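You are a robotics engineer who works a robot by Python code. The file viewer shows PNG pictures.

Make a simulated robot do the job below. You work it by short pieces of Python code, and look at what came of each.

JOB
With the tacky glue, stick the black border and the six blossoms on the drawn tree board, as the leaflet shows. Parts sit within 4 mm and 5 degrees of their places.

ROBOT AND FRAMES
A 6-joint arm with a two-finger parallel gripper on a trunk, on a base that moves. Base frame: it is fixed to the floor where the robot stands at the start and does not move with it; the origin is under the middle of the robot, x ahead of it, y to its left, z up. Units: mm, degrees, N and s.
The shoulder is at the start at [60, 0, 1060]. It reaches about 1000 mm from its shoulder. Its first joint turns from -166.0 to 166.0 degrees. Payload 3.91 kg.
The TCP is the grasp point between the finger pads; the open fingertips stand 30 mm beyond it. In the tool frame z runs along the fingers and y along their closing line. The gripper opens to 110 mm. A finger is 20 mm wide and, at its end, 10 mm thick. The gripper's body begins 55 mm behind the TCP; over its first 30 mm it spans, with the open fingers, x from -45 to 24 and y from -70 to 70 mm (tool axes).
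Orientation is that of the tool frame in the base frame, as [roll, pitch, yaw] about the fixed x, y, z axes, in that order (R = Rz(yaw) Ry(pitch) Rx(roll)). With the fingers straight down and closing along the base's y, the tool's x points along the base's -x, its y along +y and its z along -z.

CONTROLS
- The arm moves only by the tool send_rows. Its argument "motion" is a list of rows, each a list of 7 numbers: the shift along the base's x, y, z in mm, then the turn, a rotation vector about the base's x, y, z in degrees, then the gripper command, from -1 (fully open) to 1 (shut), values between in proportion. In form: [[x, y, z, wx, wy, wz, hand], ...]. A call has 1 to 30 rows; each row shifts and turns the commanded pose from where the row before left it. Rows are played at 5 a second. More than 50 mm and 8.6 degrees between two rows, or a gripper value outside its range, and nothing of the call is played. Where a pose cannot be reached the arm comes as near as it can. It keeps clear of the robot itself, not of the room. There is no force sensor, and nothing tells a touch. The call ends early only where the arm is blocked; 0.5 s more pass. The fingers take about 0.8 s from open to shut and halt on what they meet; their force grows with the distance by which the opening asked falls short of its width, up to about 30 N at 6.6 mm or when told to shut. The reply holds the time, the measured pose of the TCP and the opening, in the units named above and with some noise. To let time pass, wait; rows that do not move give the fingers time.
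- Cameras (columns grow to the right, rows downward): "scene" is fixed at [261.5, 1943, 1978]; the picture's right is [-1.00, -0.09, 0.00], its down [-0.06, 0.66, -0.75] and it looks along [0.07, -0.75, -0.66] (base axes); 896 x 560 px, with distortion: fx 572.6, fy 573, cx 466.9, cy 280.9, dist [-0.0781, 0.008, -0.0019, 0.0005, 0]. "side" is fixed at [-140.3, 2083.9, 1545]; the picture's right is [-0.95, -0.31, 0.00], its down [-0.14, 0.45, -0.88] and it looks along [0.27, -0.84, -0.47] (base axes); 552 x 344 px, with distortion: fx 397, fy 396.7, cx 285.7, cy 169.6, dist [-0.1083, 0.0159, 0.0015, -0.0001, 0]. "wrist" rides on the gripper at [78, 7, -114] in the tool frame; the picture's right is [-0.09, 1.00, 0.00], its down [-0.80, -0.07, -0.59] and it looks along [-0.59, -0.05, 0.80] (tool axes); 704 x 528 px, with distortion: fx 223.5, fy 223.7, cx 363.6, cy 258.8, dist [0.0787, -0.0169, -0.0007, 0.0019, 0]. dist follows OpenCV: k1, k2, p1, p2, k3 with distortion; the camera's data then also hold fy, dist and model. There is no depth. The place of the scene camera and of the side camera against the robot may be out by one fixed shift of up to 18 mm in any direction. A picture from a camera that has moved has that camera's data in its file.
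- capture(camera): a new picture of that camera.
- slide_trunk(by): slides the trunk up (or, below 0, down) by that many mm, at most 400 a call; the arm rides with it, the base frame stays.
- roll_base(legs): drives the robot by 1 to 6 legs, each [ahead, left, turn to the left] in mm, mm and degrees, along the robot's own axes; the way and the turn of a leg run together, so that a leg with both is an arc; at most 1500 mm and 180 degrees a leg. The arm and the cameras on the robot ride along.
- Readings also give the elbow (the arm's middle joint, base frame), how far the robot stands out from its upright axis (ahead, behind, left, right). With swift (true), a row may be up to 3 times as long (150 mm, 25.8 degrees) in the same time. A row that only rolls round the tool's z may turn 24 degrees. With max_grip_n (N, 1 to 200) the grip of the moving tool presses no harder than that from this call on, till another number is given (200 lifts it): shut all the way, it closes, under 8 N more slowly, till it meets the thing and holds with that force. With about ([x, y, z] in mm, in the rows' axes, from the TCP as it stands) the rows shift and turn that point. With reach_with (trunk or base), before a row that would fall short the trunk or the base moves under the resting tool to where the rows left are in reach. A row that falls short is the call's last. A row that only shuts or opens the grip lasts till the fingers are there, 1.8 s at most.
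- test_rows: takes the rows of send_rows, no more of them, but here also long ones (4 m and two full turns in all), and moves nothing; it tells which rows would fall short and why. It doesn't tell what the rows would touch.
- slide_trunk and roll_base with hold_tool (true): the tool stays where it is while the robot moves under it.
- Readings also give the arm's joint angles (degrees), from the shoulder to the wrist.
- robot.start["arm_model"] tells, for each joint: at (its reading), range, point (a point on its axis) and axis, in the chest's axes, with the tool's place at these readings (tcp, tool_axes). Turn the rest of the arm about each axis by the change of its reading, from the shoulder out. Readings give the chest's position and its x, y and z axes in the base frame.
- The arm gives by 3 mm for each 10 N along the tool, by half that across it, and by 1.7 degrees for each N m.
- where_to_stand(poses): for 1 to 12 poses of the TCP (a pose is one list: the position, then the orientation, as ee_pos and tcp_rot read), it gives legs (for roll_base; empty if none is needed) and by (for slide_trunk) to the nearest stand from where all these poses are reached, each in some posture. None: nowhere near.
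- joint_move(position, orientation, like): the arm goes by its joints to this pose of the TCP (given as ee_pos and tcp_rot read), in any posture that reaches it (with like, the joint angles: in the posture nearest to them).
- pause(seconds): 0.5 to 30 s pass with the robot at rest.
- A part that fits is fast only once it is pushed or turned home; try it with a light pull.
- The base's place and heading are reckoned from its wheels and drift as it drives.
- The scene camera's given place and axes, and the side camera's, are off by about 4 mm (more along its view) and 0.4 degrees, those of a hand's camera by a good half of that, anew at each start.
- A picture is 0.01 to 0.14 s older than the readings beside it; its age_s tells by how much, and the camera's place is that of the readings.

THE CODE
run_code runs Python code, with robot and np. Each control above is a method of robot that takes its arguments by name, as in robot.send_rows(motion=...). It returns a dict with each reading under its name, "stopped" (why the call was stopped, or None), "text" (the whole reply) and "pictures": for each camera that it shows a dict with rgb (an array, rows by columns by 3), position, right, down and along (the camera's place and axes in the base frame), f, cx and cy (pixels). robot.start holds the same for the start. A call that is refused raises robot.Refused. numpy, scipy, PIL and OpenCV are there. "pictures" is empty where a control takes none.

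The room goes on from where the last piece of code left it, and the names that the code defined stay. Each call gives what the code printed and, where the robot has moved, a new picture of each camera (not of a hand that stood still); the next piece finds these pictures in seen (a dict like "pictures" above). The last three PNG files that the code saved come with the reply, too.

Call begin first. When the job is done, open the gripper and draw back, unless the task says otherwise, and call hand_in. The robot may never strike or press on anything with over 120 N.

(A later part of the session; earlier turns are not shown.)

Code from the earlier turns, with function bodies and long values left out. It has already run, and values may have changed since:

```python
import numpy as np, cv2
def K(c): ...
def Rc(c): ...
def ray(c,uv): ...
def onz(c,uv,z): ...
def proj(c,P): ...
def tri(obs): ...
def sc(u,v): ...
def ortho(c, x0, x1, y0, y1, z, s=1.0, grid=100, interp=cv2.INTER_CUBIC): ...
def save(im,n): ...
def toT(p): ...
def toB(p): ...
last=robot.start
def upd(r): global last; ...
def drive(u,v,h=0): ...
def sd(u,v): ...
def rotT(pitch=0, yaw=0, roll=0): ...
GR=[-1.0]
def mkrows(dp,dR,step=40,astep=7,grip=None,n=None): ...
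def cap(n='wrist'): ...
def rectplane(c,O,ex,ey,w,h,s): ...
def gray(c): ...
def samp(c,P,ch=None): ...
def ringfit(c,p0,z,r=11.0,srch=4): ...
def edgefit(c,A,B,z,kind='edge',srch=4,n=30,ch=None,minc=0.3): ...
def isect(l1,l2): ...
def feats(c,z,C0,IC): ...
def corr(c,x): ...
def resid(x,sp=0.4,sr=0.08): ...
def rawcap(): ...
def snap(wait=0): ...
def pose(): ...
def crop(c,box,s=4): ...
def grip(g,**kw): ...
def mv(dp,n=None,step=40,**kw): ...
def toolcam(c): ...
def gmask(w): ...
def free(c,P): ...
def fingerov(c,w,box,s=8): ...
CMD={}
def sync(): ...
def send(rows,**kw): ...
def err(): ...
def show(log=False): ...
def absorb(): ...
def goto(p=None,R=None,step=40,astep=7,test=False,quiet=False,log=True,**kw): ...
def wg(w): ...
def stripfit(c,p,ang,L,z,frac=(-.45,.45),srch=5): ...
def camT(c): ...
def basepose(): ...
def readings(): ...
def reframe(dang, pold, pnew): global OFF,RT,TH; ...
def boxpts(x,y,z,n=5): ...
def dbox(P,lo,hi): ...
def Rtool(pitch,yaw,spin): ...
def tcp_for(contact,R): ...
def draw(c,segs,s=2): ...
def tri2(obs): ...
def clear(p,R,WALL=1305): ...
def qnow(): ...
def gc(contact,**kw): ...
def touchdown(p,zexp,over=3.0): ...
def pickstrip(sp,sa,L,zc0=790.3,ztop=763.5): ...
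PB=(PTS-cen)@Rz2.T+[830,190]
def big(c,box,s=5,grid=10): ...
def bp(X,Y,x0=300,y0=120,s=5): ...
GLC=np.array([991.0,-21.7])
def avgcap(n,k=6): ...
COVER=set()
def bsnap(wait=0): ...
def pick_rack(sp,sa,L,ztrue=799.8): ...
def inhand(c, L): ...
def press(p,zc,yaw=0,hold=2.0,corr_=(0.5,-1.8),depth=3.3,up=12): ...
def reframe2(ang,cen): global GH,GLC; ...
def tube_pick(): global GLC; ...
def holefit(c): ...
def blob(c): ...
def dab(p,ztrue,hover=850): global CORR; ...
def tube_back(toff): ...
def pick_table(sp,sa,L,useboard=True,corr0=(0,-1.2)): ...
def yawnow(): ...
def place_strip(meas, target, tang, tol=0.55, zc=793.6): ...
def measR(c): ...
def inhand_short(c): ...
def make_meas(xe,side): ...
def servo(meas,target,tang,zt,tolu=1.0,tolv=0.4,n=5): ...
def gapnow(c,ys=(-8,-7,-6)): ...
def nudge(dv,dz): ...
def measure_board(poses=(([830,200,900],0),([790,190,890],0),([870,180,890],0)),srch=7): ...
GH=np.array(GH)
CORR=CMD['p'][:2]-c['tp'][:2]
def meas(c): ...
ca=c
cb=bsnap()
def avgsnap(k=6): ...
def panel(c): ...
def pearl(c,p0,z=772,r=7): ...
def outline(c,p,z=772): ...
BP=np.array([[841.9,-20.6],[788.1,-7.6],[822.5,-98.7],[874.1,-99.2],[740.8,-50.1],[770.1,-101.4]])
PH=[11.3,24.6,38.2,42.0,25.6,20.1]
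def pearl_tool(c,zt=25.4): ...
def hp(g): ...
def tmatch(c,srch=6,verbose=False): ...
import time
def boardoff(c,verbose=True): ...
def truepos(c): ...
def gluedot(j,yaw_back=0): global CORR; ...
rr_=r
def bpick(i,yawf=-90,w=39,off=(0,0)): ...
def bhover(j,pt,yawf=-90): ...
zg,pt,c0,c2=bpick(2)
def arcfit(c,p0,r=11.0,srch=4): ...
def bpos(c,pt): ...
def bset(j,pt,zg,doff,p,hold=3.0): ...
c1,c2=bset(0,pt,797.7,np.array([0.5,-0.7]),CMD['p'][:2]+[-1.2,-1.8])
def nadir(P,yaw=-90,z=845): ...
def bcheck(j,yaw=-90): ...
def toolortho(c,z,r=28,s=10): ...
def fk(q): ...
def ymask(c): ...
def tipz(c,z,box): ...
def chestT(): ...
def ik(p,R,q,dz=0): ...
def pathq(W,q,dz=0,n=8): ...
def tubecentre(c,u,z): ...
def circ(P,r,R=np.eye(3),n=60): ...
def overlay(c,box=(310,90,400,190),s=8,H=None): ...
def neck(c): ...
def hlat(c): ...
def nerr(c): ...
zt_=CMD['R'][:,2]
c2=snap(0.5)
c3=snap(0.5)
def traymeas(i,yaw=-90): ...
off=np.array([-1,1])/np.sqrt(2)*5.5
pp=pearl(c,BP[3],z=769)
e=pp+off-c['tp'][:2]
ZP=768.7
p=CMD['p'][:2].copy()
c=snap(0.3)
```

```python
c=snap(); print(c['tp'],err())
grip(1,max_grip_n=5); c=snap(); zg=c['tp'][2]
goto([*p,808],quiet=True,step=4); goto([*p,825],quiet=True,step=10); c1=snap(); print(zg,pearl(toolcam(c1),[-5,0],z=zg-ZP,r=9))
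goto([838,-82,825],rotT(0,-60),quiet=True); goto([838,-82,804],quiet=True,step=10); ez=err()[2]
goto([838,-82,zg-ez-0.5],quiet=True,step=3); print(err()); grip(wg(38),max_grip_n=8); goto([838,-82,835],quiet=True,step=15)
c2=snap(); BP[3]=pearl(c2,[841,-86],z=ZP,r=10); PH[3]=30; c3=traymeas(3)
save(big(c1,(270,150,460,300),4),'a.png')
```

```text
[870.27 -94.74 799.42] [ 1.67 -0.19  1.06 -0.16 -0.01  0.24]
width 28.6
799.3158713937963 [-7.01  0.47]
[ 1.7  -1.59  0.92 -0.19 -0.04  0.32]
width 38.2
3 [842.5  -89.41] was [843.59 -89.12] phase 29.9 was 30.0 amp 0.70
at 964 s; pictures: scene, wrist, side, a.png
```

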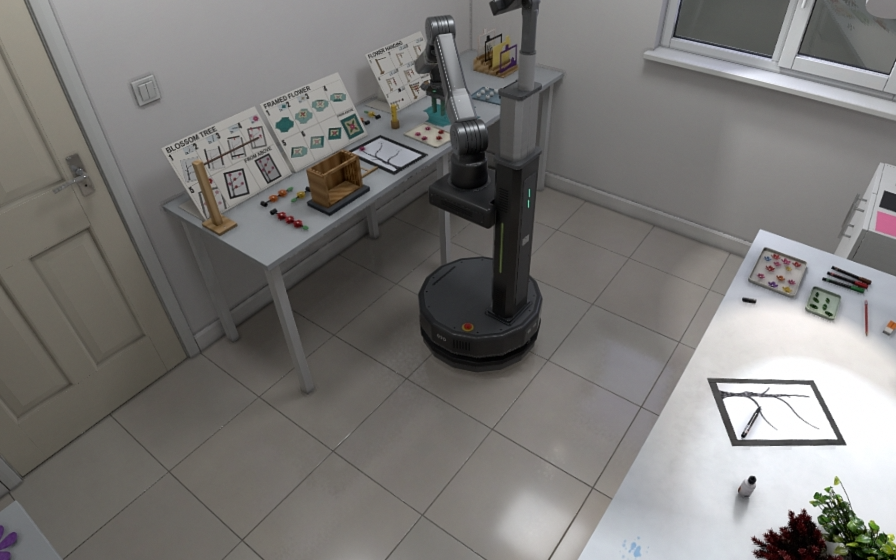

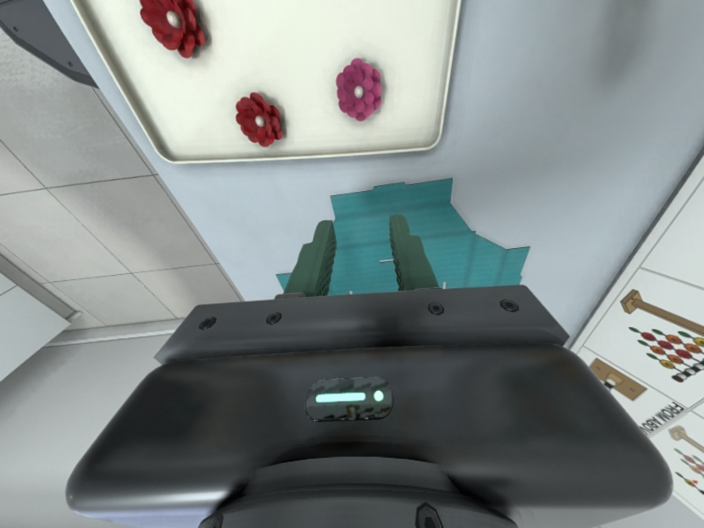

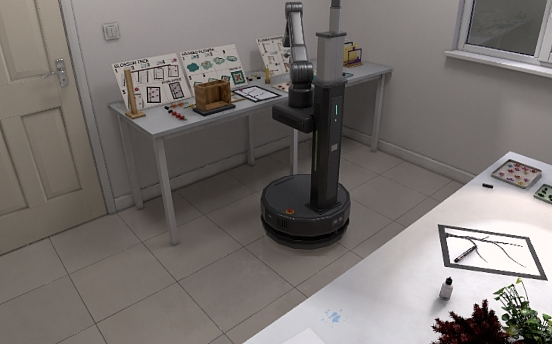

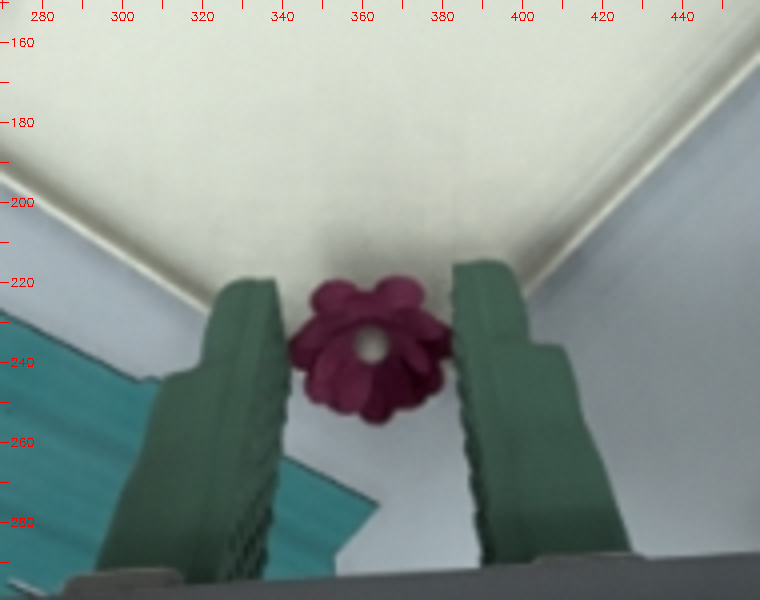

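```python
def pulltest(j,d=(0,2.5),yaw=-90):
    GR[0]=wg(38)
    goto([*PB[j],840],rotT(0,yaw),quiet=True,max_grip_n=8); goto([*PB[j],812],quiet=True,step=14)
    c=bsnap(); pp=pearl(c,PB[j],z=ZP); p=CMD['p'][:2]+pp-c['tp'][:2]; ez=c['tp'][2]-812
    goto([*p,799-ez],quiet=True,step=6); c0=bsnap(0.5); 
    grip(1,max_grip_n=2); c1=bsnap()
    goto([*(p+d),799-ez],quiet=True,step=1); c2=bsnap(0.5)
    grip(wg(38),max_grip_n=8); c3=bsnap()
    for c in (c0,c1,c2,c3): print('rel',pearl(c,PB[j],z=ZP)-PB[j],'tcp on board',c['tp'],'board',c['d'],c['bos'])
    goto([*CMD['p'][:2],835],quiet=True,step=15)
    return c0,c1,c2,c3
cs=pulltest(0)
save(np.vstack([np.hstack([big(c,(240,90,460,260),3) for c in cs[:2]]),np.hstack([big(c,(240,90,460,260),3) for c in cs[2:]])]),'a.png')
c=bcheck(0)
```

```text
width 29.2
width 37.9
rel [-0.26 -3.01] tcp on board [939.61 232.14 798.55] board [1.88 0.57] (0.984, 0.83)
rel [ 0.71 -3.18] tcp on board [940.28 232.13 800.17] board [0.72 2.35] (0.99, 0.84)
rel [ 0.38 -2.48] tcp on board [939.87 232.69 799.88] board [0.01 1.85] (0.99, 0.84)
rel [ 0.45 -2.61] tcp on board [939.79 232.56 798.97] board [0.65 1.7 ] (0.988, 0.83)
0 err [-0.14 -2.16] outline off [ 0.3 -0. ] phase 31.2 amp 0.73 [1.87 1.41] (0.973, 0.94) cam [939. 235. 956.]
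at 977 s; pictures: scene, wrist, side, a.png
```

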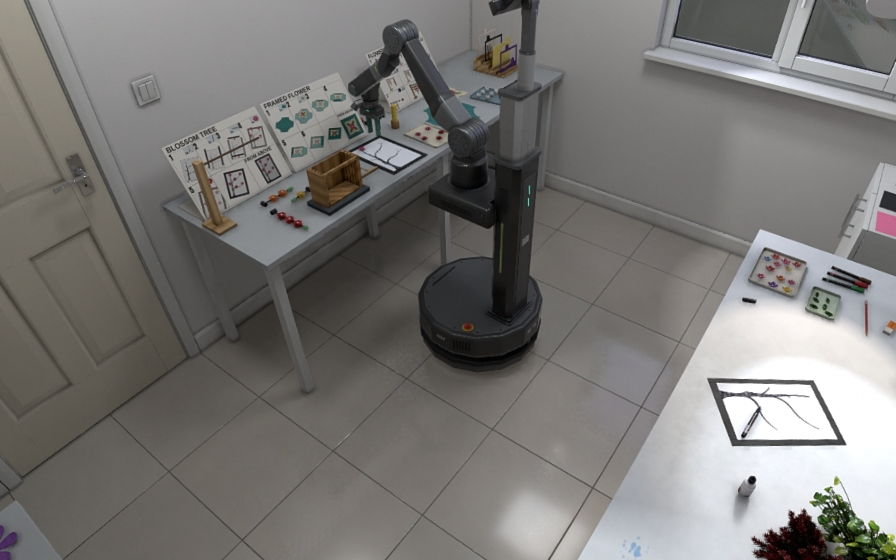

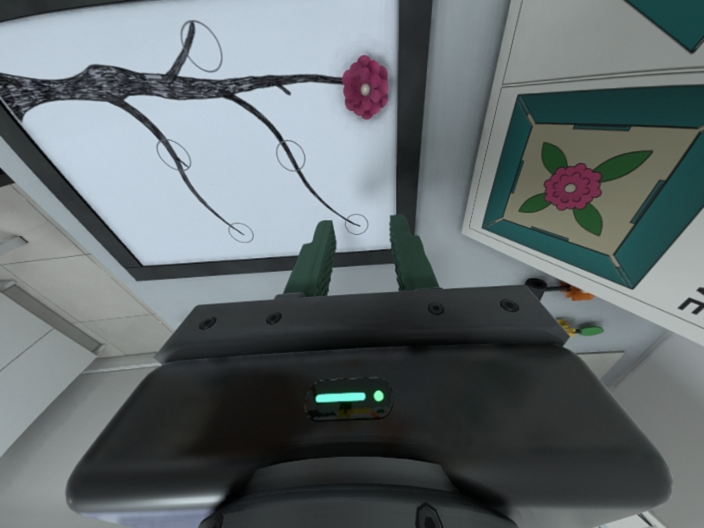

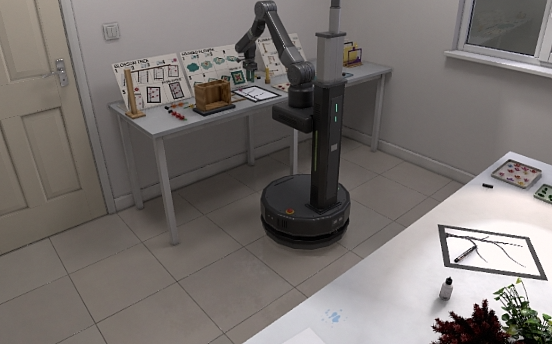

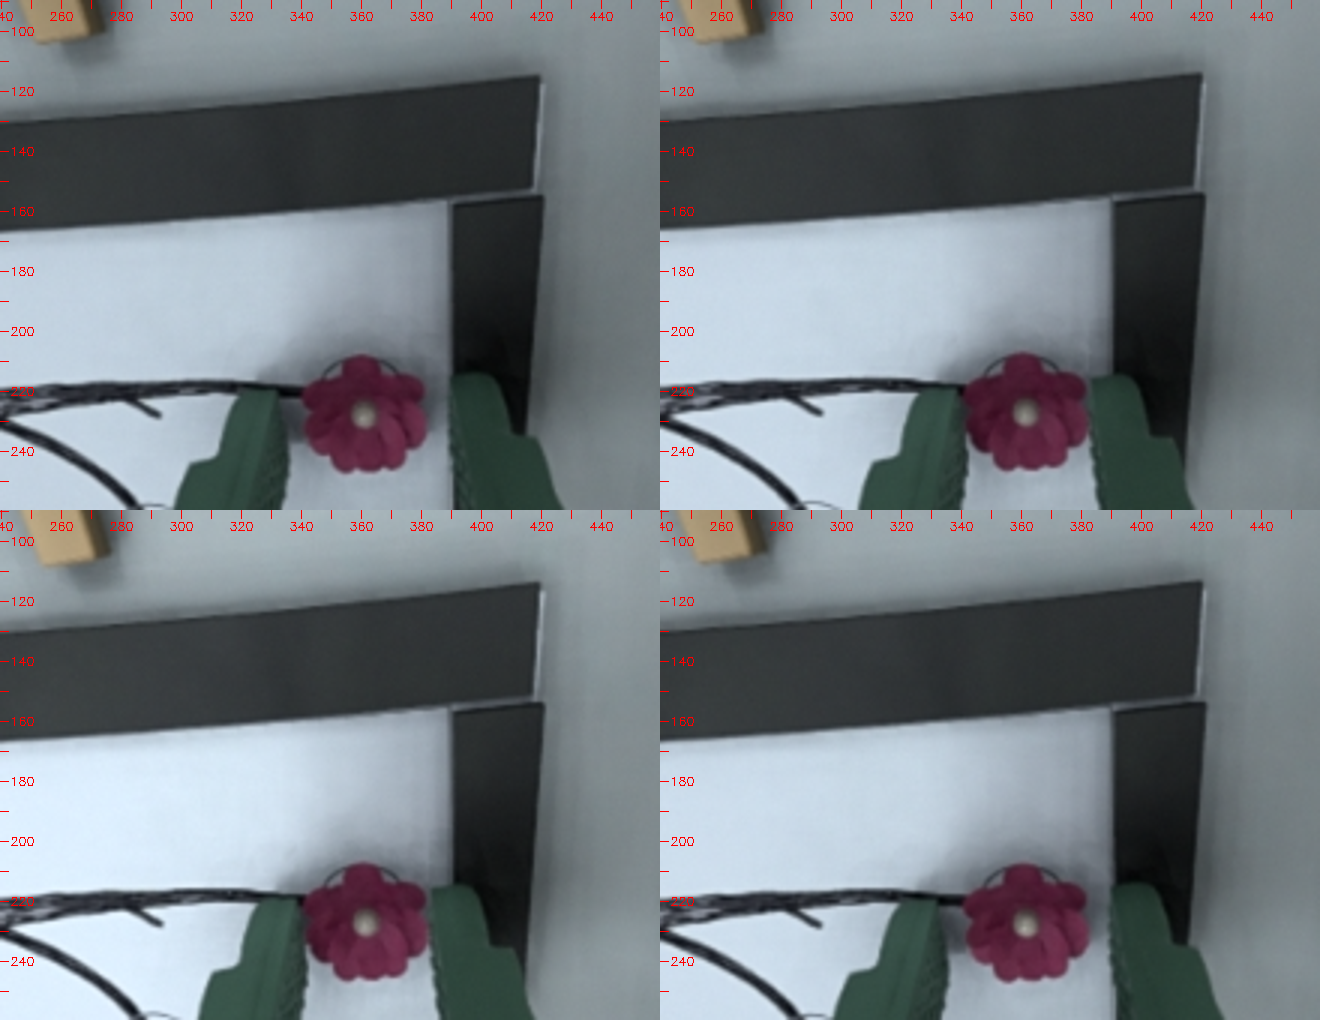

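```python
cen,ang,cs=measure_board()
```

```text
[[0.9, 1.9], [0.8, 1.8], [0.8, 1.9], [0.9, 1.9]]
[[0.8, 3.4], [0.7, 3.2]]
[[0.1, 2.2], [0.3, 1.9], [0.7, 2.5], [0.7, 2.1]]
board centre [830.69 192.28] ang 0.07377072920293953 10
at 983 s; pictures: scene, wrist, side
```

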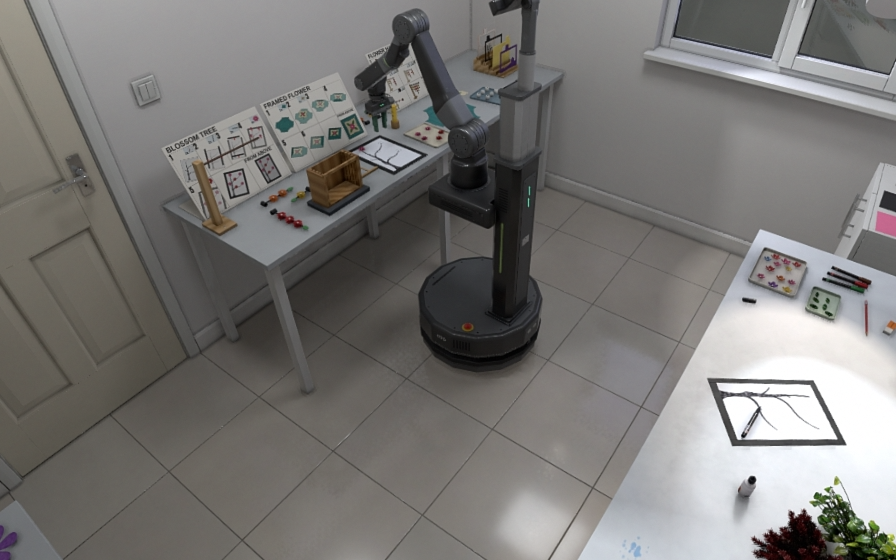

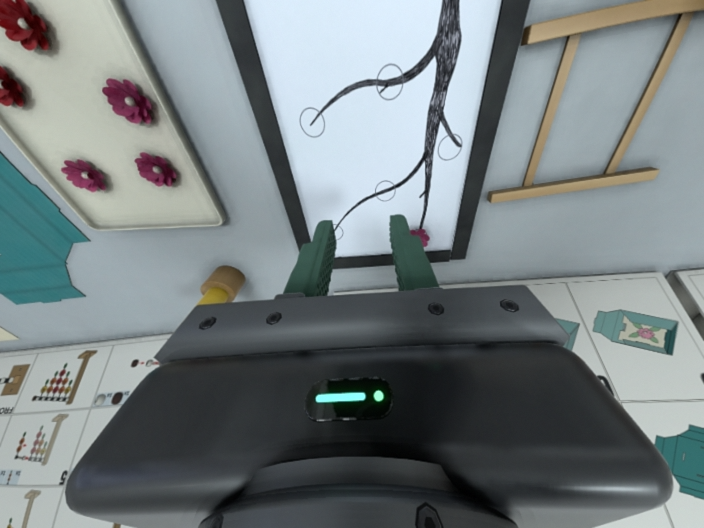

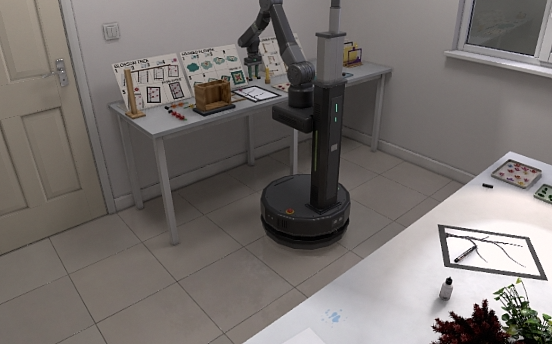

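```python
def holdtool(c,h0=(0,0),ztp=None,draw=False):
    tc=toolcam(c); f=c['rgb'].astype(np.float32); o=f[...,0]-f[...,2]
    zt=(c['tp'][2] if ztp is None else ztp)-791.7; h=np.array(h0,float); cam=tc['position']; t=np.arange(-4,4,0.1)
    for it in range(3):
        a0=np.arctan2(cam[1]-h[1],cam[0]-h[0]); S=[(a0+np.radians(a),zt+30.5) for a in range(-60,61,10)]
        at=np.arccos(20/np.hypot(*(cam[:2]-h)))
        S+=[(a0+s*at,zt+dz) for s in (-1,1) for dz in (3,8,13,18,23)]
        A=[];B=[];PP=[]
        for a,z in S:
            n=np.array([np.cos(a),np.sin(a)]); P=np.c_[h+np.outer(20+t,n),np.full(t.size,z)]; s=samp(tc,P,o)
            hi=np.median(s[:15]); lo=np.median(s[-15:])
            if not hi-lo>12: continue
            k=np.clip((s-lo)/(hi-lo),0,1); e=t[0]+k.sum()*0.1; A.append(np.r_[n,1]); B.append(e); PP.append(np.r_[h+(20+e)*n,z])
        A=np.array(A);B=np.array(B); x=np.linalg.lstsq(np.vstack([A,[0,0,2.0]]),np.r_[B,0],rcond=None)[0]; h=h+x[:2]
    res=B-A@x
    return h,round(float(x[2]),2),round(float(res.std()),2),len(B)
for c_ in rr_: 
    print(holdtool(c_,(c_['tR'].T@(np.r_[GH,791]-c_['tp']))[:2]), (c_['tR'].T@(np.r_[holefit(c_)[0],791]-c_['tp']))[:2])
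t0=time.time(); holdtool(rr_[1]); print(time.time()-t0)
```

```text
(array([ 2.1 , -2.45]), -0.15, 0.2, 23) [ 2.19 -2.36]
(array([-0.16,  0.97]), -0.22, 0.19, 23) [-1.63 -1.21]
(array([-0.19,  3.  ]), -0.15, 0.17, 23) [0.35 3.21]
0.046326398849487305
at 983 s; pictures: none, as the robot has not moved
```

```python
def tubetool(c,zf):
    tc=toolcam(c); f=c['rgb'].astype(np.float32); o=f[...,1]-f[...,2]; h=np.array([0,0.4]); cam=tc['position']; t=np.arange(-4,4,0.1)
    for it in range(3):
        a0=np.arctan2(cam[1]-h[1],cam[0]-h[0]); at=np.arccos(12/np.hypot(*(cam[:2]-h)))
        S=[(a0+np.radians(a),zf) for a in range(-60,61,10)]+[(a0+s*at,zf-dz) for s in (-1,1) for dz in (2,4,6)]
        A=[];B=[]
        for a,z in S:
            n=np.array([np.cos(a),np.sin(a)]); s=samp(tc,np.c_[h+np.outer(12+t,n),np.full(t.size,z)],o); hi=np.median(s[:12]); lo=np.median(s[-12:])
            if not hi-lo>20: continue
            k=np.clip((s-lo)/(hi-lo),0,1); A.append(np.r_[n,1]); B.append(t[0]+k.sum()*0.1)
        A=np.array(A);B=np.array(B); x=np.linalg.lstsq(np.vstack([A,[0,0,1.0]]),np.r_[B,0],rcond=None)[0]; h=h+x[:2]
    return h,round(float(x[2]),2),len(B)
def hguess(c): return (c['tR'].T@(np.r_[GH,791]-c['tp']))[:2]
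def tshift(e): return (CMD['R']@np.r_[e,0])[:2]
def tube_pick2(yaw=0):
    GR[0]=wg(44)
    if CMD['p'][2]<915: goto([*CMD['p'][:2],925],quiet=True,max_grip_n=20)
    goto([*GLC,925],rotT(0,yaw),quiet=True,max_grip_n=20)
    if abs(last['width']-44)>3: grip(wg(44))
    goto([*GLC,870],quiet=True,step=20); c=snap(); h=holdtool(c,hguess(c)); ez=c['tp'][2]-870; assert h[3]>15 and np.abs(h[0]).max()<6,h
    p=CMD['p'][:2]+0.8*tshift(h[0]-[0,0.4]); goto([*p,845.5-ez],quiet=True,step=12); zs=[]
    for it in range(4):
        c=snap(); h=holdtool(c); zs.append(c['tp'][2]); e=h[0]-[0,0.4]; print(' centre',h,c['tp'][2].round(1))
        if abs(e[0])<0.8 and abs(e[1])<0.5: break
        goto([*(CMD['p'][:2]+0.7*tshift(e)),CMD['p'][2]],quiet=True)
    grip(1,max_grip_n=4); c1=snap(); zs.append(c1['tp'][2]); zt=float(np.mean(zs[-3:])); h=holdtool(c1,ztp=zt); p=CMD['p'][:2].copy()
    goto([*p,CMD['p'][2]+11],quiet=True,step=6); goto([*p,897],quiet=True,step=14)
    print('picked zt %.1f'%zt,'holder in tool',h,'w',last['width'])
    return zt,h[0],c,c1
zt,href,ta,tb=tube_pick2(-90)
goto([950,40,897],rotT(0,0),quiet=True); c=snap(); print(tubetool(c,zt-791.7),tubetool(rr_[0],54))
save(np.hstack([big(x,(310,160,410,300),4) for x in (ta,tb,c)]),'a.png')
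```

```text
centre (array([0.1 , 0.38]), -0.24, 0.17, 23) 847.5
width 23.7
picked zt 847.6 holder in tool (array([-0.08,  0.78]), -0.24, 0.18, 23) w 23.4
(array([0.65, 0.42]), -0.45, 19) (array([1.61, 0.38]), -0.42, 19)
at 997 s; pictures: scene, wrist, side, a.png
```

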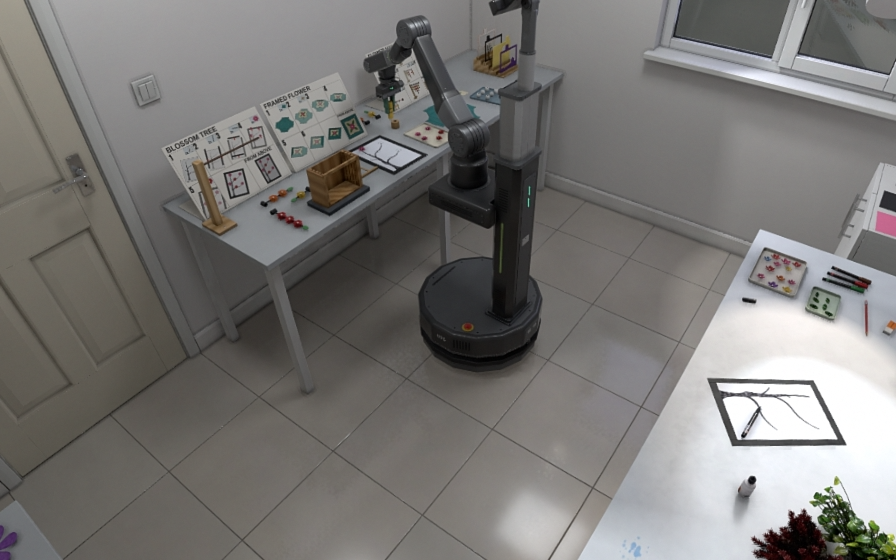

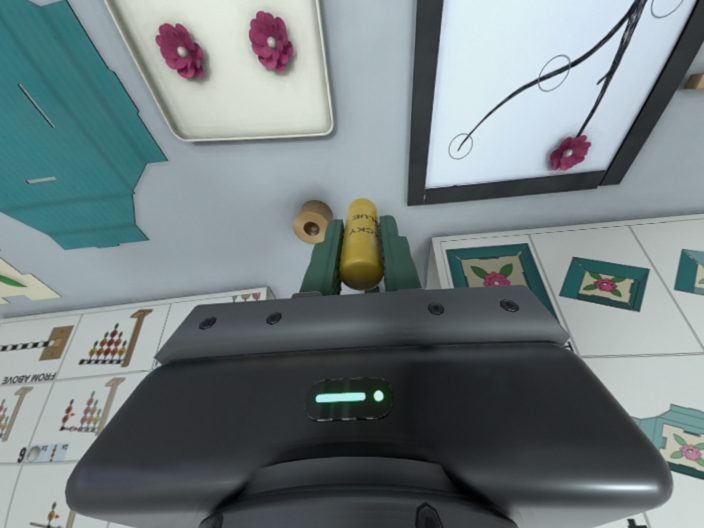

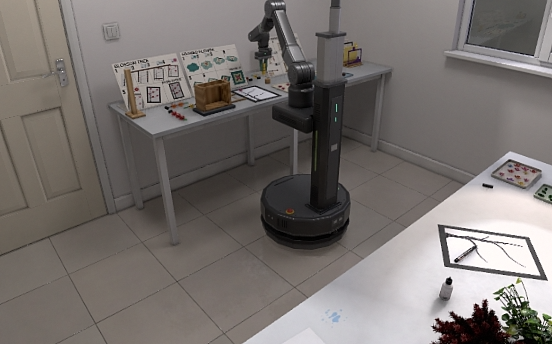

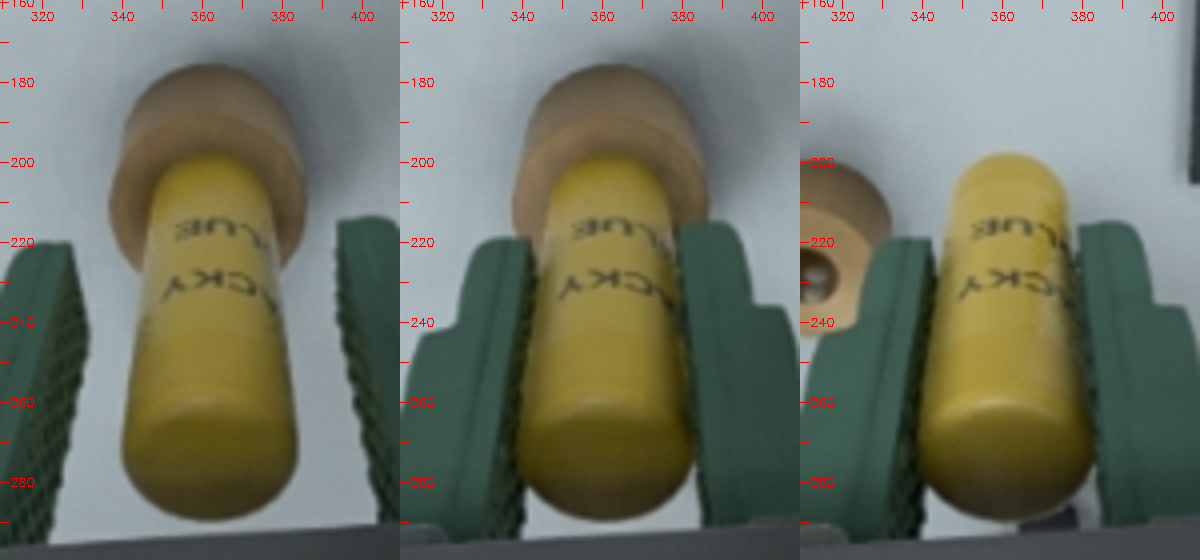

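```python
def dab2(j,zt,tx):
    global CORR
    goto([*PB[j],897],rotT(0,0),quiet=True); goto([*PB[j],868],quiet=True)
    c=bsnap(); CORR=CMD['p'][:2]-c['tp'][:2]; print('corr',CORR,c['bos'])
    cd=dab(PB[j]+[tx,0],zt-5.8); td=last['clock']
    goto([*CMD['p'][:2],897],quiet=True); c2=bsnap()
    return td,cd,c2
def tube_in(zt,tgt,yaw=0):
    goto([*GLC,897],rotT(0,yaw),quiet=True,step=40)
    c=snap(); h=holdtool(c,hguess(c)); assert h[3]>15 and np.abs(h[0]).max()<7,h
    ez=c['tp'][2]-897; p=CMD['p'][:2]+0.8*tshift(h[0]-tgt)
    z=zt+13.5-ez; goto([*p,z],quiet=True,step=14); ezs=[]
    for it in range(6):
        c=snap(); h=holdtool(c); e=h[0]-tgt; ezs.append(c['tp'][2]-z); print('  above',e,c['tp'][2].round(1))
        if abs(e[0])<0.45 and abs(e[1])<0.35: break
        p=p+0.7*tshift(e); goto([*p,z],quiet=True)
    ez=float(np.mean(ezs)); p=p+0.5*tshift(e)
    goto([*p,zt+5-ez],quiet=True,step=3); c=snap(); h=holdtool(c); e=h[0]-tgt; dz=c['tp'][2]-(zt+5); print('  half in',e,'dz %.1f'%dz)
    if dz>2.8: raise RuntimeError('caught')
    p=p+0.7*tshift(e); goto([*p,zt-0.8-ez],quiet=True,step=3); c=snap(); h=holdtool(c); e=h[0]-tgt; dz=c['tp'][2]-zt; print('  seated',e,'dz %.1f'%dz,'err',err()[:3])
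    return c,e,dz
def tube_let(tgt):
    grip(1,max_grip_n=1.5); c=snap(); e=holdtool(c)[0]-tgt; print('  eased',e,c['tp'][2].round(1),err()[:3])
    grip(wg(27.5),max_grip_n=3); c1=snap(); e=holdtool(c1)[0]-tgt; print('  open',e,c1['tp'][2].round(1),err()[:3])
    return c,c1
def tube_leave():
    grip(wg(44),max_grip_n=8); goto([*CMD['p'][:2],925],quiet=True,step=30); return snap()
tgt=np.array([-0.05,0.5]); zt=847.2
td,cd,c2=dab2(1,zt,0.3)
cs_,e,dz=tube_in(zt,tgt)
j=1; save(ortho(c2,PB[j][0]-30,PB[j][0]+30,PB[j][1]-30,PB[j][1]+30,765,6,grid=0),'a.png')
save(np.hstack([big(x,(310,160,410,300),4) for x in (tb,cs_)]),'b.png'); print(td,last['clock'])
```

```text
corr [-2.68  3.47] (0.979, 0.36)
dab [924.79 133.69] true [923.96 132.9 ] z 842.7 blob 64 t 1000.8
  above [ 0.81 -3.11] 859.5
  above [ 0.24 -0.72] 859.9
  above [-0.66 -0.34] 860.7
  above [0.23 0.14] 861.1
  half in [1.71 0.07] dz 0.2
  seated [0.82 0.6 ] dz 1.3 err [ 1.19 -2.69  2.43]
1001.5 1008.5
at 1009 s; pictures: scene, wrist, side, a.png, b.png
```

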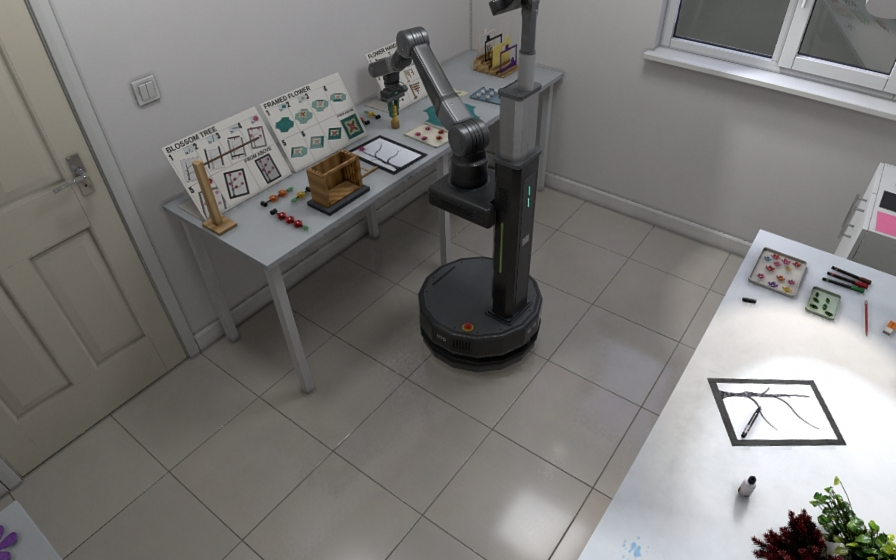

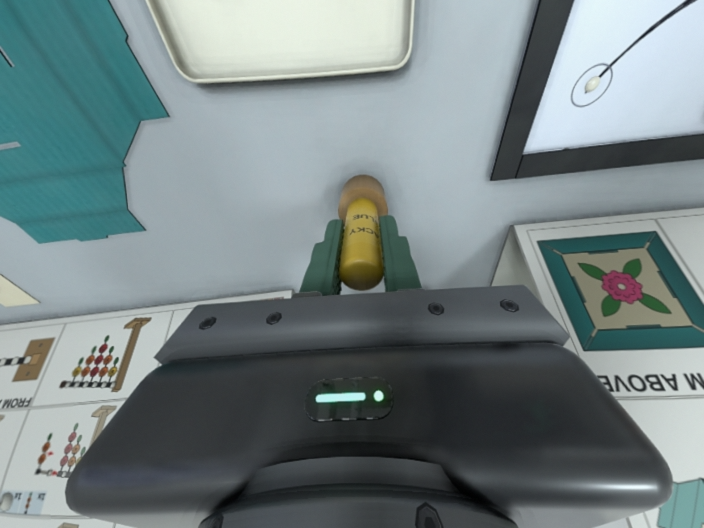

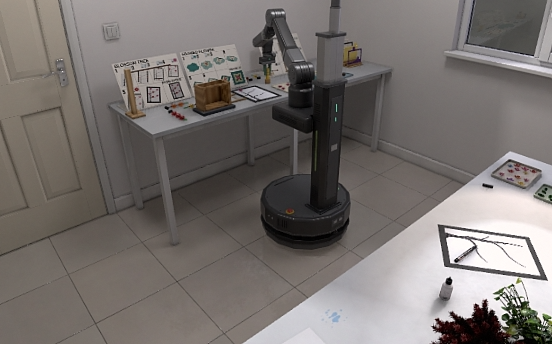

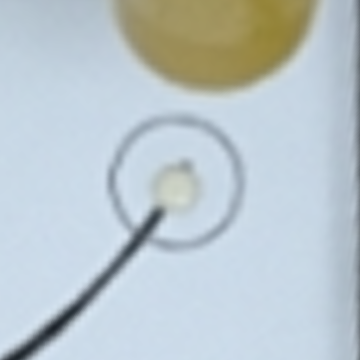

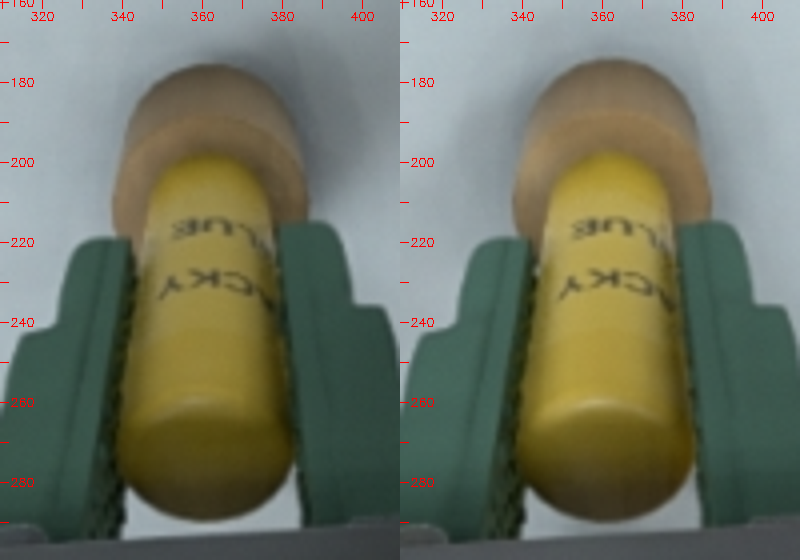

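```python
goto(CMD['p']+np.r_[0.8*tshift(e),-0.7],quiet=True); c=snap(); e=holdtool(c)[0]-tgt; print(e,c['tp'][2],err()[:3])
assert np.abs(e).max()<1.0
ca,cb=tube_let(tgt)
save(np.hstack([big(x,(310,160,410,300),4) for x in (c,ca,cb)]),'b.png'); print(td,last['clock'])
```

```text
[ 1.41 -0.19] 845.0197119462691 [ 1.67 -2.11  1.46]
Traceback (most recent call last):
  File "code122", line 3, in <module>
    assert np.abs(e).max()<1.0
           ^^^^^^^^^^^^^^^^^^^
AssertionError
at 1009 s; pictures: scene, wrist, side
```

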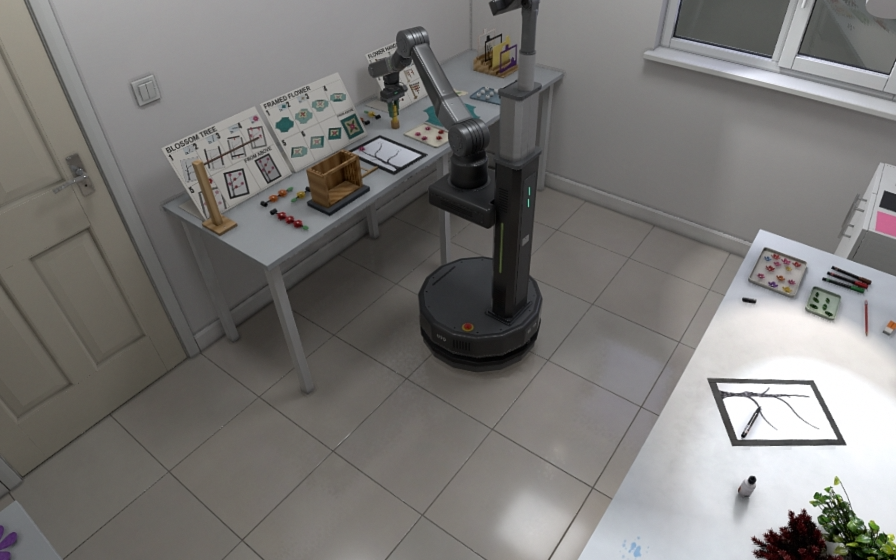

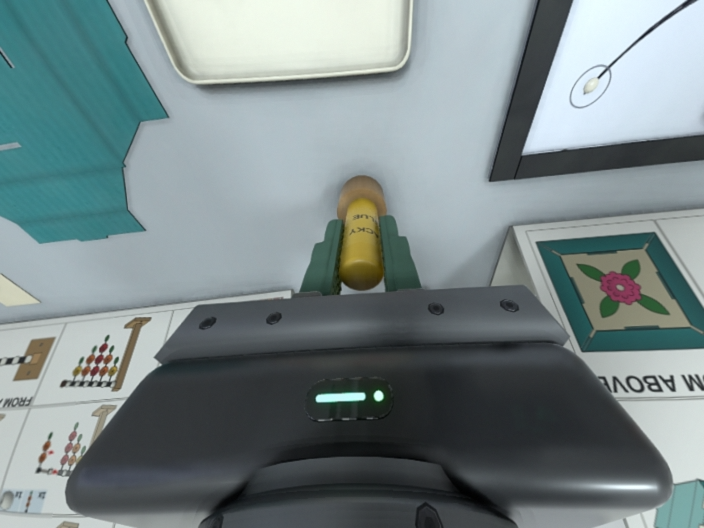

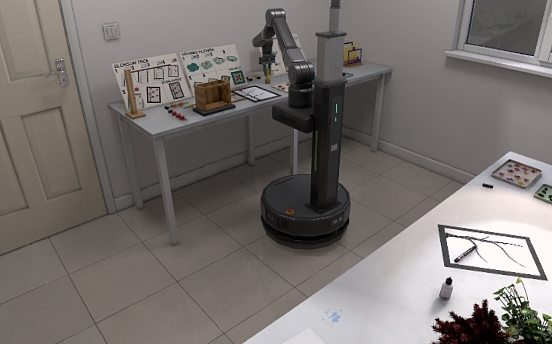

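```python
def tube_let(tgt,zt):
    grip(1,max_grip_n=1.5); c=snap(); e=holdtool(c,ztp=zt)[0]-tgt; print('  eased',e,c['tp'][2].round(1),err()[:3])
    grip(wg(27.5),max_grip_n=3); c1=snap(); e=holdtool(c1,ztp=zt)[0]-tgt; print('  open',e,c1['tp'][2].round(1),err()[:3])
    return c,c1
e=holdtool(c,ztp=zt)[0]-tgt; print(e)
goto(CMD['p']+np.r_[0.8*tshift(e),0],quiet=True); c=snap(); e=holdtool(c,ztp=zt)[0]-tgt; print(e,c['tp'][2],err()[:3])
assert np.abs(e).max()<1.0
ca,cb=tube_let(tgt,zt)
save(np.hstack([big(x,(310,160,410,300),4) for x in (c,ca,cb)]),'b.png'); print(td,last['clock'])
```

```text
[ 0.72 -0.26]
[ 0.59 -0.29] 844.9578705635726 [ 2.13 -1.86  1.43]
width 23.9
  eased [ 0.43 -0.42] 845.0 [ 1.89 -1.79  1.4 ]
width 27.6
  open [-1.55 -0.85] 846.0 [ 0.85 -0.88  0.53]
1001.5 1010.2
at 1010 s; pictures: scene, wrist, side, b.png
```

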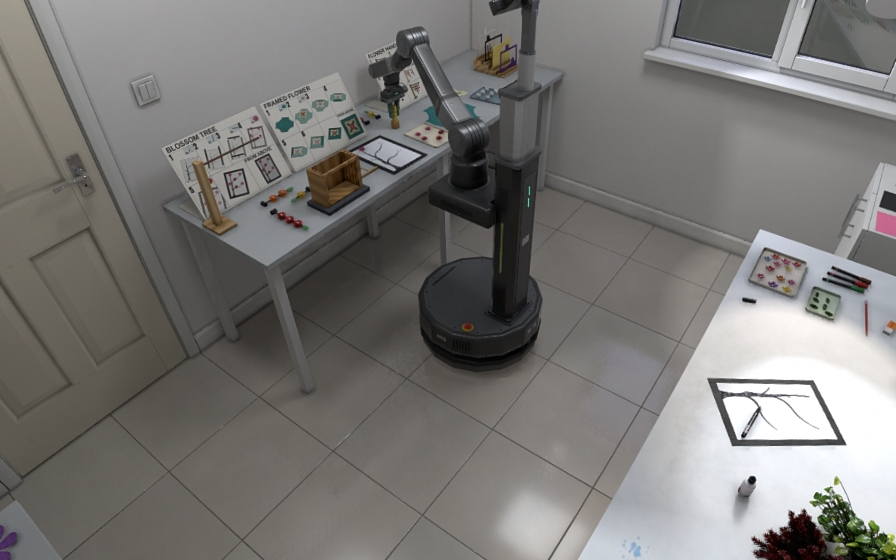

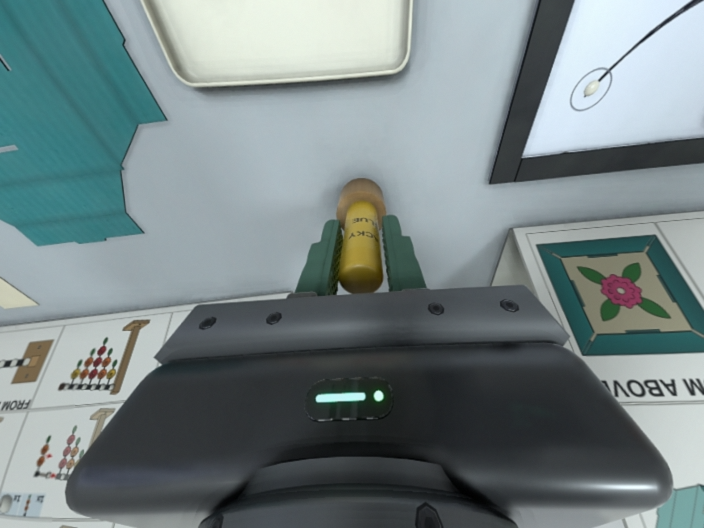

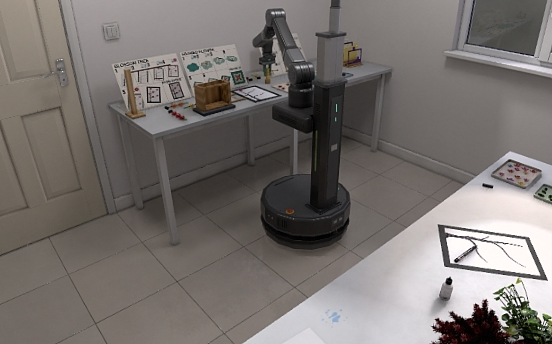

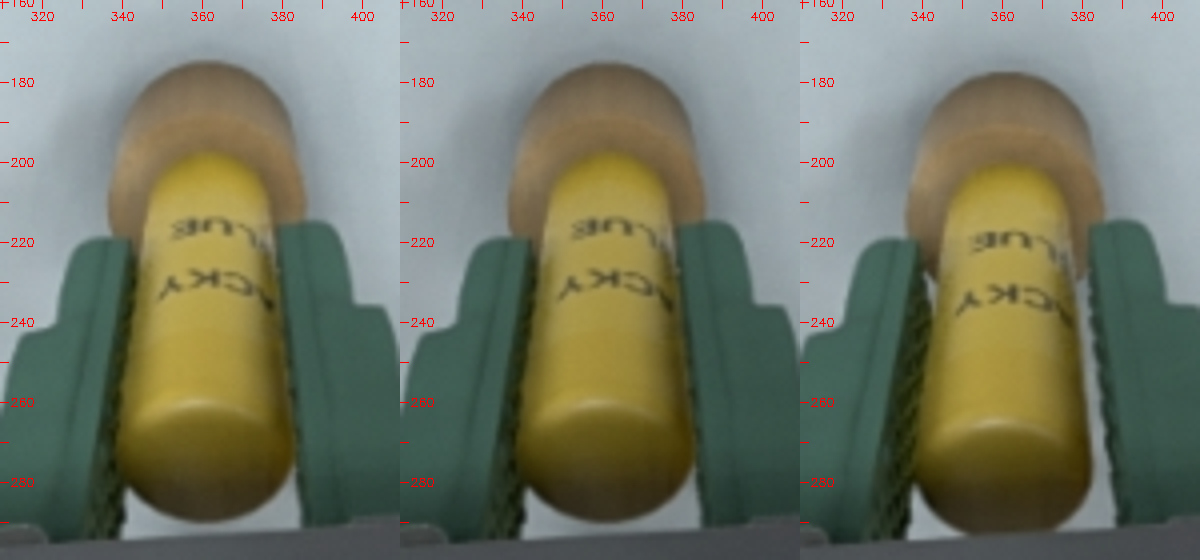

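```python
def ptool(c,zg): return pearl(toolcam(c),[0,0],z=zg-ZP,r=9)
def bpick(i,yawf=-90,w=39):
    yaw=yawf-(30-PH[i]); GR[0]=wg(w)
    if CMD['p'][2]>900: goto([*(0.5*(BP[i]+CMD['p'][:2])),915],rotT(0,(yaw+yawnow())/2),quiet=True,step=45,astep=8.3,max_grip_n=12)
    goto([*BP[i],835],rotT(0,yaw),quiet=True,step=45,astep=8.3,max_grip_n=12)
    goto([*BP[i],812],quiet=True,step=23)
    c=snap(); pp=pearl(c,BP[i],z=ZP); e=pp-c['tp'][:2]; ezs=[err()[2]]; print('pearl',pp,'e',e)
    assert np.abs(e).max()<6
    p=CMD['p'][:2]+0.8*e
    goto([*p,805],quiet=True,step=10); c=snap(); e2=pearl(c,BP[i],z=ZP)-c['tp'][:2]; ezs.append(err()[2]); ez=np.mean(ezs)
    p=p+0.7*e2
    goto([*p,798.2-ez],quiet=True,step=5); c0=snap(); z0=CMD['p'][2]+err()[2]
    grip(1,max_grip_n=5); z1=CMD['p'][2]+err()[2]; zg=(z0+z1+798.2)/3
    goto([*p,808],quiet=True,step=6); goto([*p,835],quiet=True,step=15); c2=snap(); pt=ptool(c2,zg)
    print('z',round(z0,1),round(z1,1),'w',last['width'],'in hand',pt,'t',last['clock'])
    return zg,pt,c0,c2
def bplace(j,pt,zg,yawf=-90,hold=3.0):
    T=PB[j]; p=T+np.array([0.,3.])
    goto([*p,835],rotT(0,yawf),quiet=True,step=45); goto([*p,808],quiet=True,step=14)
    c=bsnap(); assert c['d'] is not None; s=bpos(c,pt); ezs=[err()[2]]; print('hover',s-T,c['bos'],'arc',arcfit(c,T))
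    p=p+0.8*(T-s)
    for it in range(4):
        goto([*p,804],quiet=True,step=6); c=bsnap(); assert c['d'] is not None; s=bpos(c,pt); ezs.append(err()[2]); print('low',s-T)
        if np.abs(s-T).max()<0.8: break
        p=p+0.7*(T-s)
    else: p=p-0.3*(T-s)
    if np.abs(s-T).max()<0.8: p=p+0.4*(T-s)
    ez=np.mean(ezs)
    goto([*p,zg-ez+0.5],quiet=True,step=3); goto([*p,zg-ez-2.8],quiet=True,step=1.5); tc=last['clock']
    upd(robot.pause(seconds=hold)); c1=bsnap(); print('pressed',bpos(c1,pt)-T,'z err %.1f free %.1f'%(err()[2],ez),'in hand',ptool(c1,zg),'t',tc)
    goto([*p,zg-ez-0.3],quiet=True)
    grip(wg(38),max_grip_n=8); goto([*p,835],quiet=True,step=15); c2=bsnap(); print('pearl',pearl(c2,T,z=ZP)-T,c2['d'])
    COVER.add(j); return c1,c2
cl=tube_leave()
zg,pt,c0,c2=bpick(0)
c1,c3=bplace(1,pt,zg)
c=bcheck(1)
save(np.hstack([big(x,(270,150,460,300),2) for x in (cl,c2,c1)]),'a.png'); print(td,last['clock'])
```

```text
width 43.8
pearl [842.73 -20.46] e [2.8  1.87]
width 28.7
z 798.4 798.2 w 28.7 in hand [-1.52  0.23] t 1020.6
hover [-2.18 -3.65] (0.97, 0.59) arc (array([-0.5,  0.5]), 17)
low [ 0.16 -0.01]
pressed [ 0.53 -0.95] z err 2.6 free 0.2 in hand [-1.52  0.38] t 1025.6
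width 38.1
pearl [ 0.57 -1.04] [2.02 2.91]
1 err [1.97 1.97] outline off [ 0.4 -0. ] phase 29.3 amp 0.71 None (0.975, 0.06) cam [925. 133. 958.]
1001.5 1032.5
at 1033 s; pictures: scene, wrist, side, a.png
```

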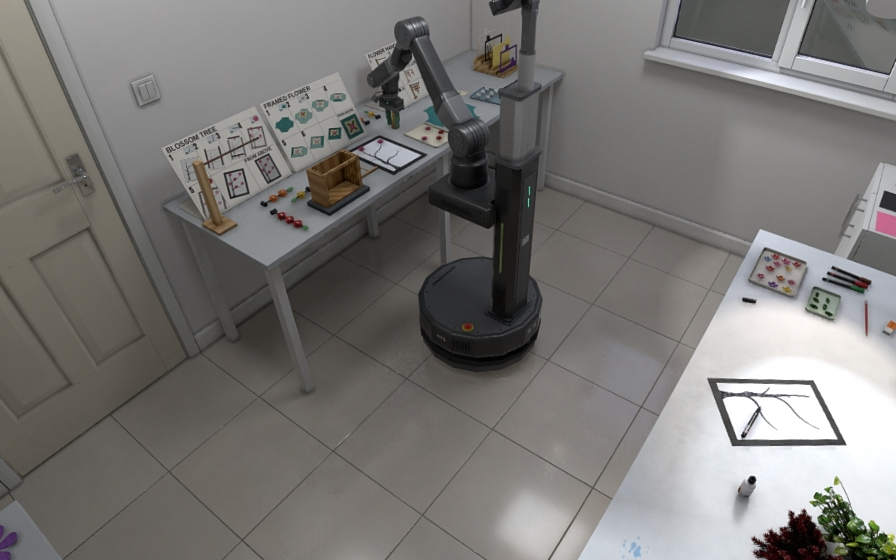

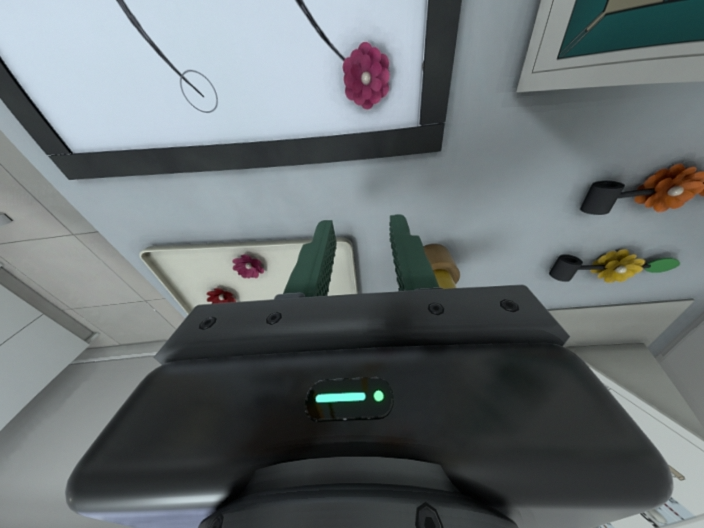

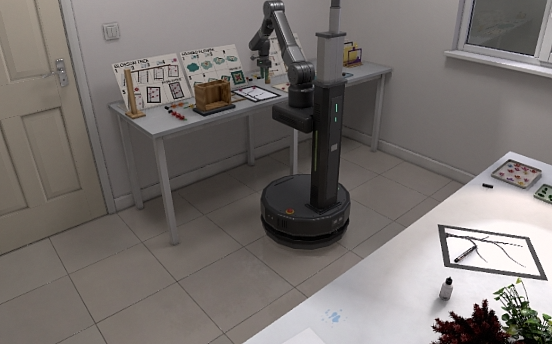

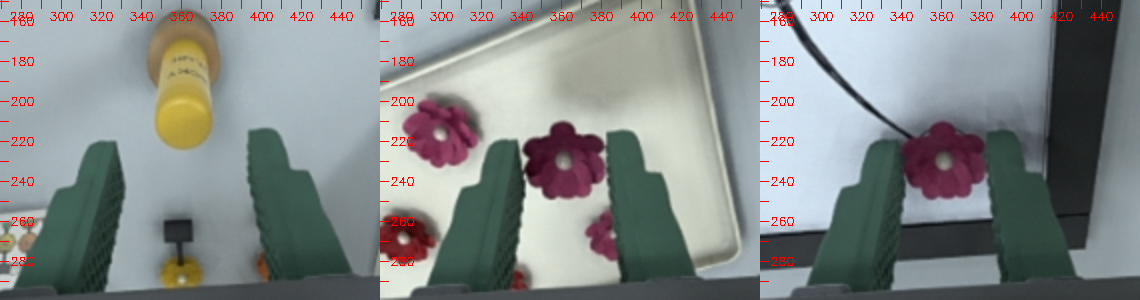

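```python
print('check',pearl(c,PB[1],z=ZP)-PB[1]-tmatch(c)[0])
def tube_in(zt,tgt,yaw=0):
    goto([*GLC,897],rotT(0,yaw),quiet=True,step=40)
    c=snap(); h=holdtool(c,hguess(c)); assert h[3]>15 and np.abs(h[0]).max()<7,h
    ezs=[err()[2]]; p=CMD['p'][:2]+0.6*tshift(h[0]-tgt)
    z=zt+14-ezs[0]; goto([*p,z],quiet=True,step=14)
    for it in range(6):
        c=snap(); ezs.append(err()[2]); ez=float(np.mean(ezs[-3:])); h=holdtool(c,ztp=z+ez); e=h[0]-tgt; print('  above',e,round(z+ez,1))
        if abs(e[0])<0.45 and abs(e[1])<0.35: break
        p=p+0.7*tshift(e); goto([*p,z],quiet=True)
    else: raise RuntimeError('no centre')
    p=p+0.5*tshift(e)
    goto([*p,zt+5-ez],quiet=True,step=3); c=snap(); dz=err()[2]-ez; h=holdtool(c,ztp=zt+5+dz/2); e=h[0]-tgt; print('  half in',e,'dz %.1f'%dz)
    if dz>2.5: raise RuntimeError('caught')
    p=p+0.6*tshift(e); goto([*p,zt-0.8-ez],quiet=True,step=3)
    for it in range(3):
        c=snap(); e=holdtool(c,ztp=zt)[0]-tgt; dz=CMD['p'][2]+err()[2]-zt; print('  seated',e,'dz %.1f'%dz,'err',err()[:3])
        if abs(e[0])<0.75 and abs(e[1])<0.5 and dz<1.0: return c,e,dz
        p=p+0.6*tshift(e); goto([*p,CMD['p'][2]-(0.8 if dz>=1 else 0)],quiet=True)
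    raise RuntimeError('not seated')
def gluecycle(j,yawp=0):
    zt,href,ta,tb=tube_pick2(yawp); zt=(zt+846.5)/2
    goto([950,40,897],rotT(0,0),quiet=True); c=snap(); tt=tubetool(c,zt-791.7); href=holdtool(tb,ztp=zt)[0]; print('tube',tt,'href',href)
    tgt=np.array([0.5*(tt[0][0]-0.7)+0.5*href[0],0.5]); G.update(zt=zt,tgt=tgt,tb=tb)
    td,cd,c2=dab2(j,zt,tgt[0]+0.5); G.update(td=td,c2=c2)
    save(ortho(c2,PB[j][0]-30,PB[j][0]+30,PB[j][1]-30,PB[j][1]+30,765,6,grid=0),'a.png')
    cs_,e,dz=tube_in(zt,tgt)
    ca,cb=tube_let(tgt,zt)
    save(np.hstack([big(x,(310,160,410,300),3) for x in (tb,cs_,ca,cb)]),'b.png'); print(td,last['clock'])
G={}
goto([900,70,925],rotT(0,-70),quiet=True)
gluecycle(3,-38)
```

```text
check [ 0.02 -0.31]
 centre (array([-1.45, -0.87]), -0.16, 0.22, 23) 844.0
 centre (array([-0.67,  1.41]), -0.13, 0.2, 23) 844.8
 centre (array([-0.08,  0.01]), -0.17, 0.21, 23) 844.2
width 23.3
picked zt 845.1 holder in tool (array([ 0.19, -0.01]), -0.15, 0.2, 23) w 23.6
tube (array([0.71, 0.3 ]), -0.45, 19) href [-0.04 -0.04]
corr [2.26 3.67] (0.962, 0.73)
dab [844.06 258.19] true [844.26 256.94] z 841.7 blob 48 t 1049.7
  above [-0.03 -0.45] 860.5
  above [0.87 0.06] 860.5
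  above [-0.22 -0.9 ] 860.8
  above [-0.82 -0.56] 860.7
  above [ 0.33 -1.34] 860.7
  above [-0.39  0.6 ] 860.5
Traceback (most recent call last):
  File "code125", line 33, in <module>
    gluecycle(3,-38)
    ~~~~~~~~~^^^^^^^
  File "code125", line 28, in gluecycle
    cs_,e,dz=tube_in(zt,tgt)
             ~~~~~~~^^^^^^^^
  File "code125", line 12, in tube_in
    else: raise RuntimeError('no centre')
          ^^^^^^^^^^^^^^^^^^^^^^^^^^^^^^^
RuntimeError: no centre
at 1058 s; pictures: scene, wrist, side, a.png
```

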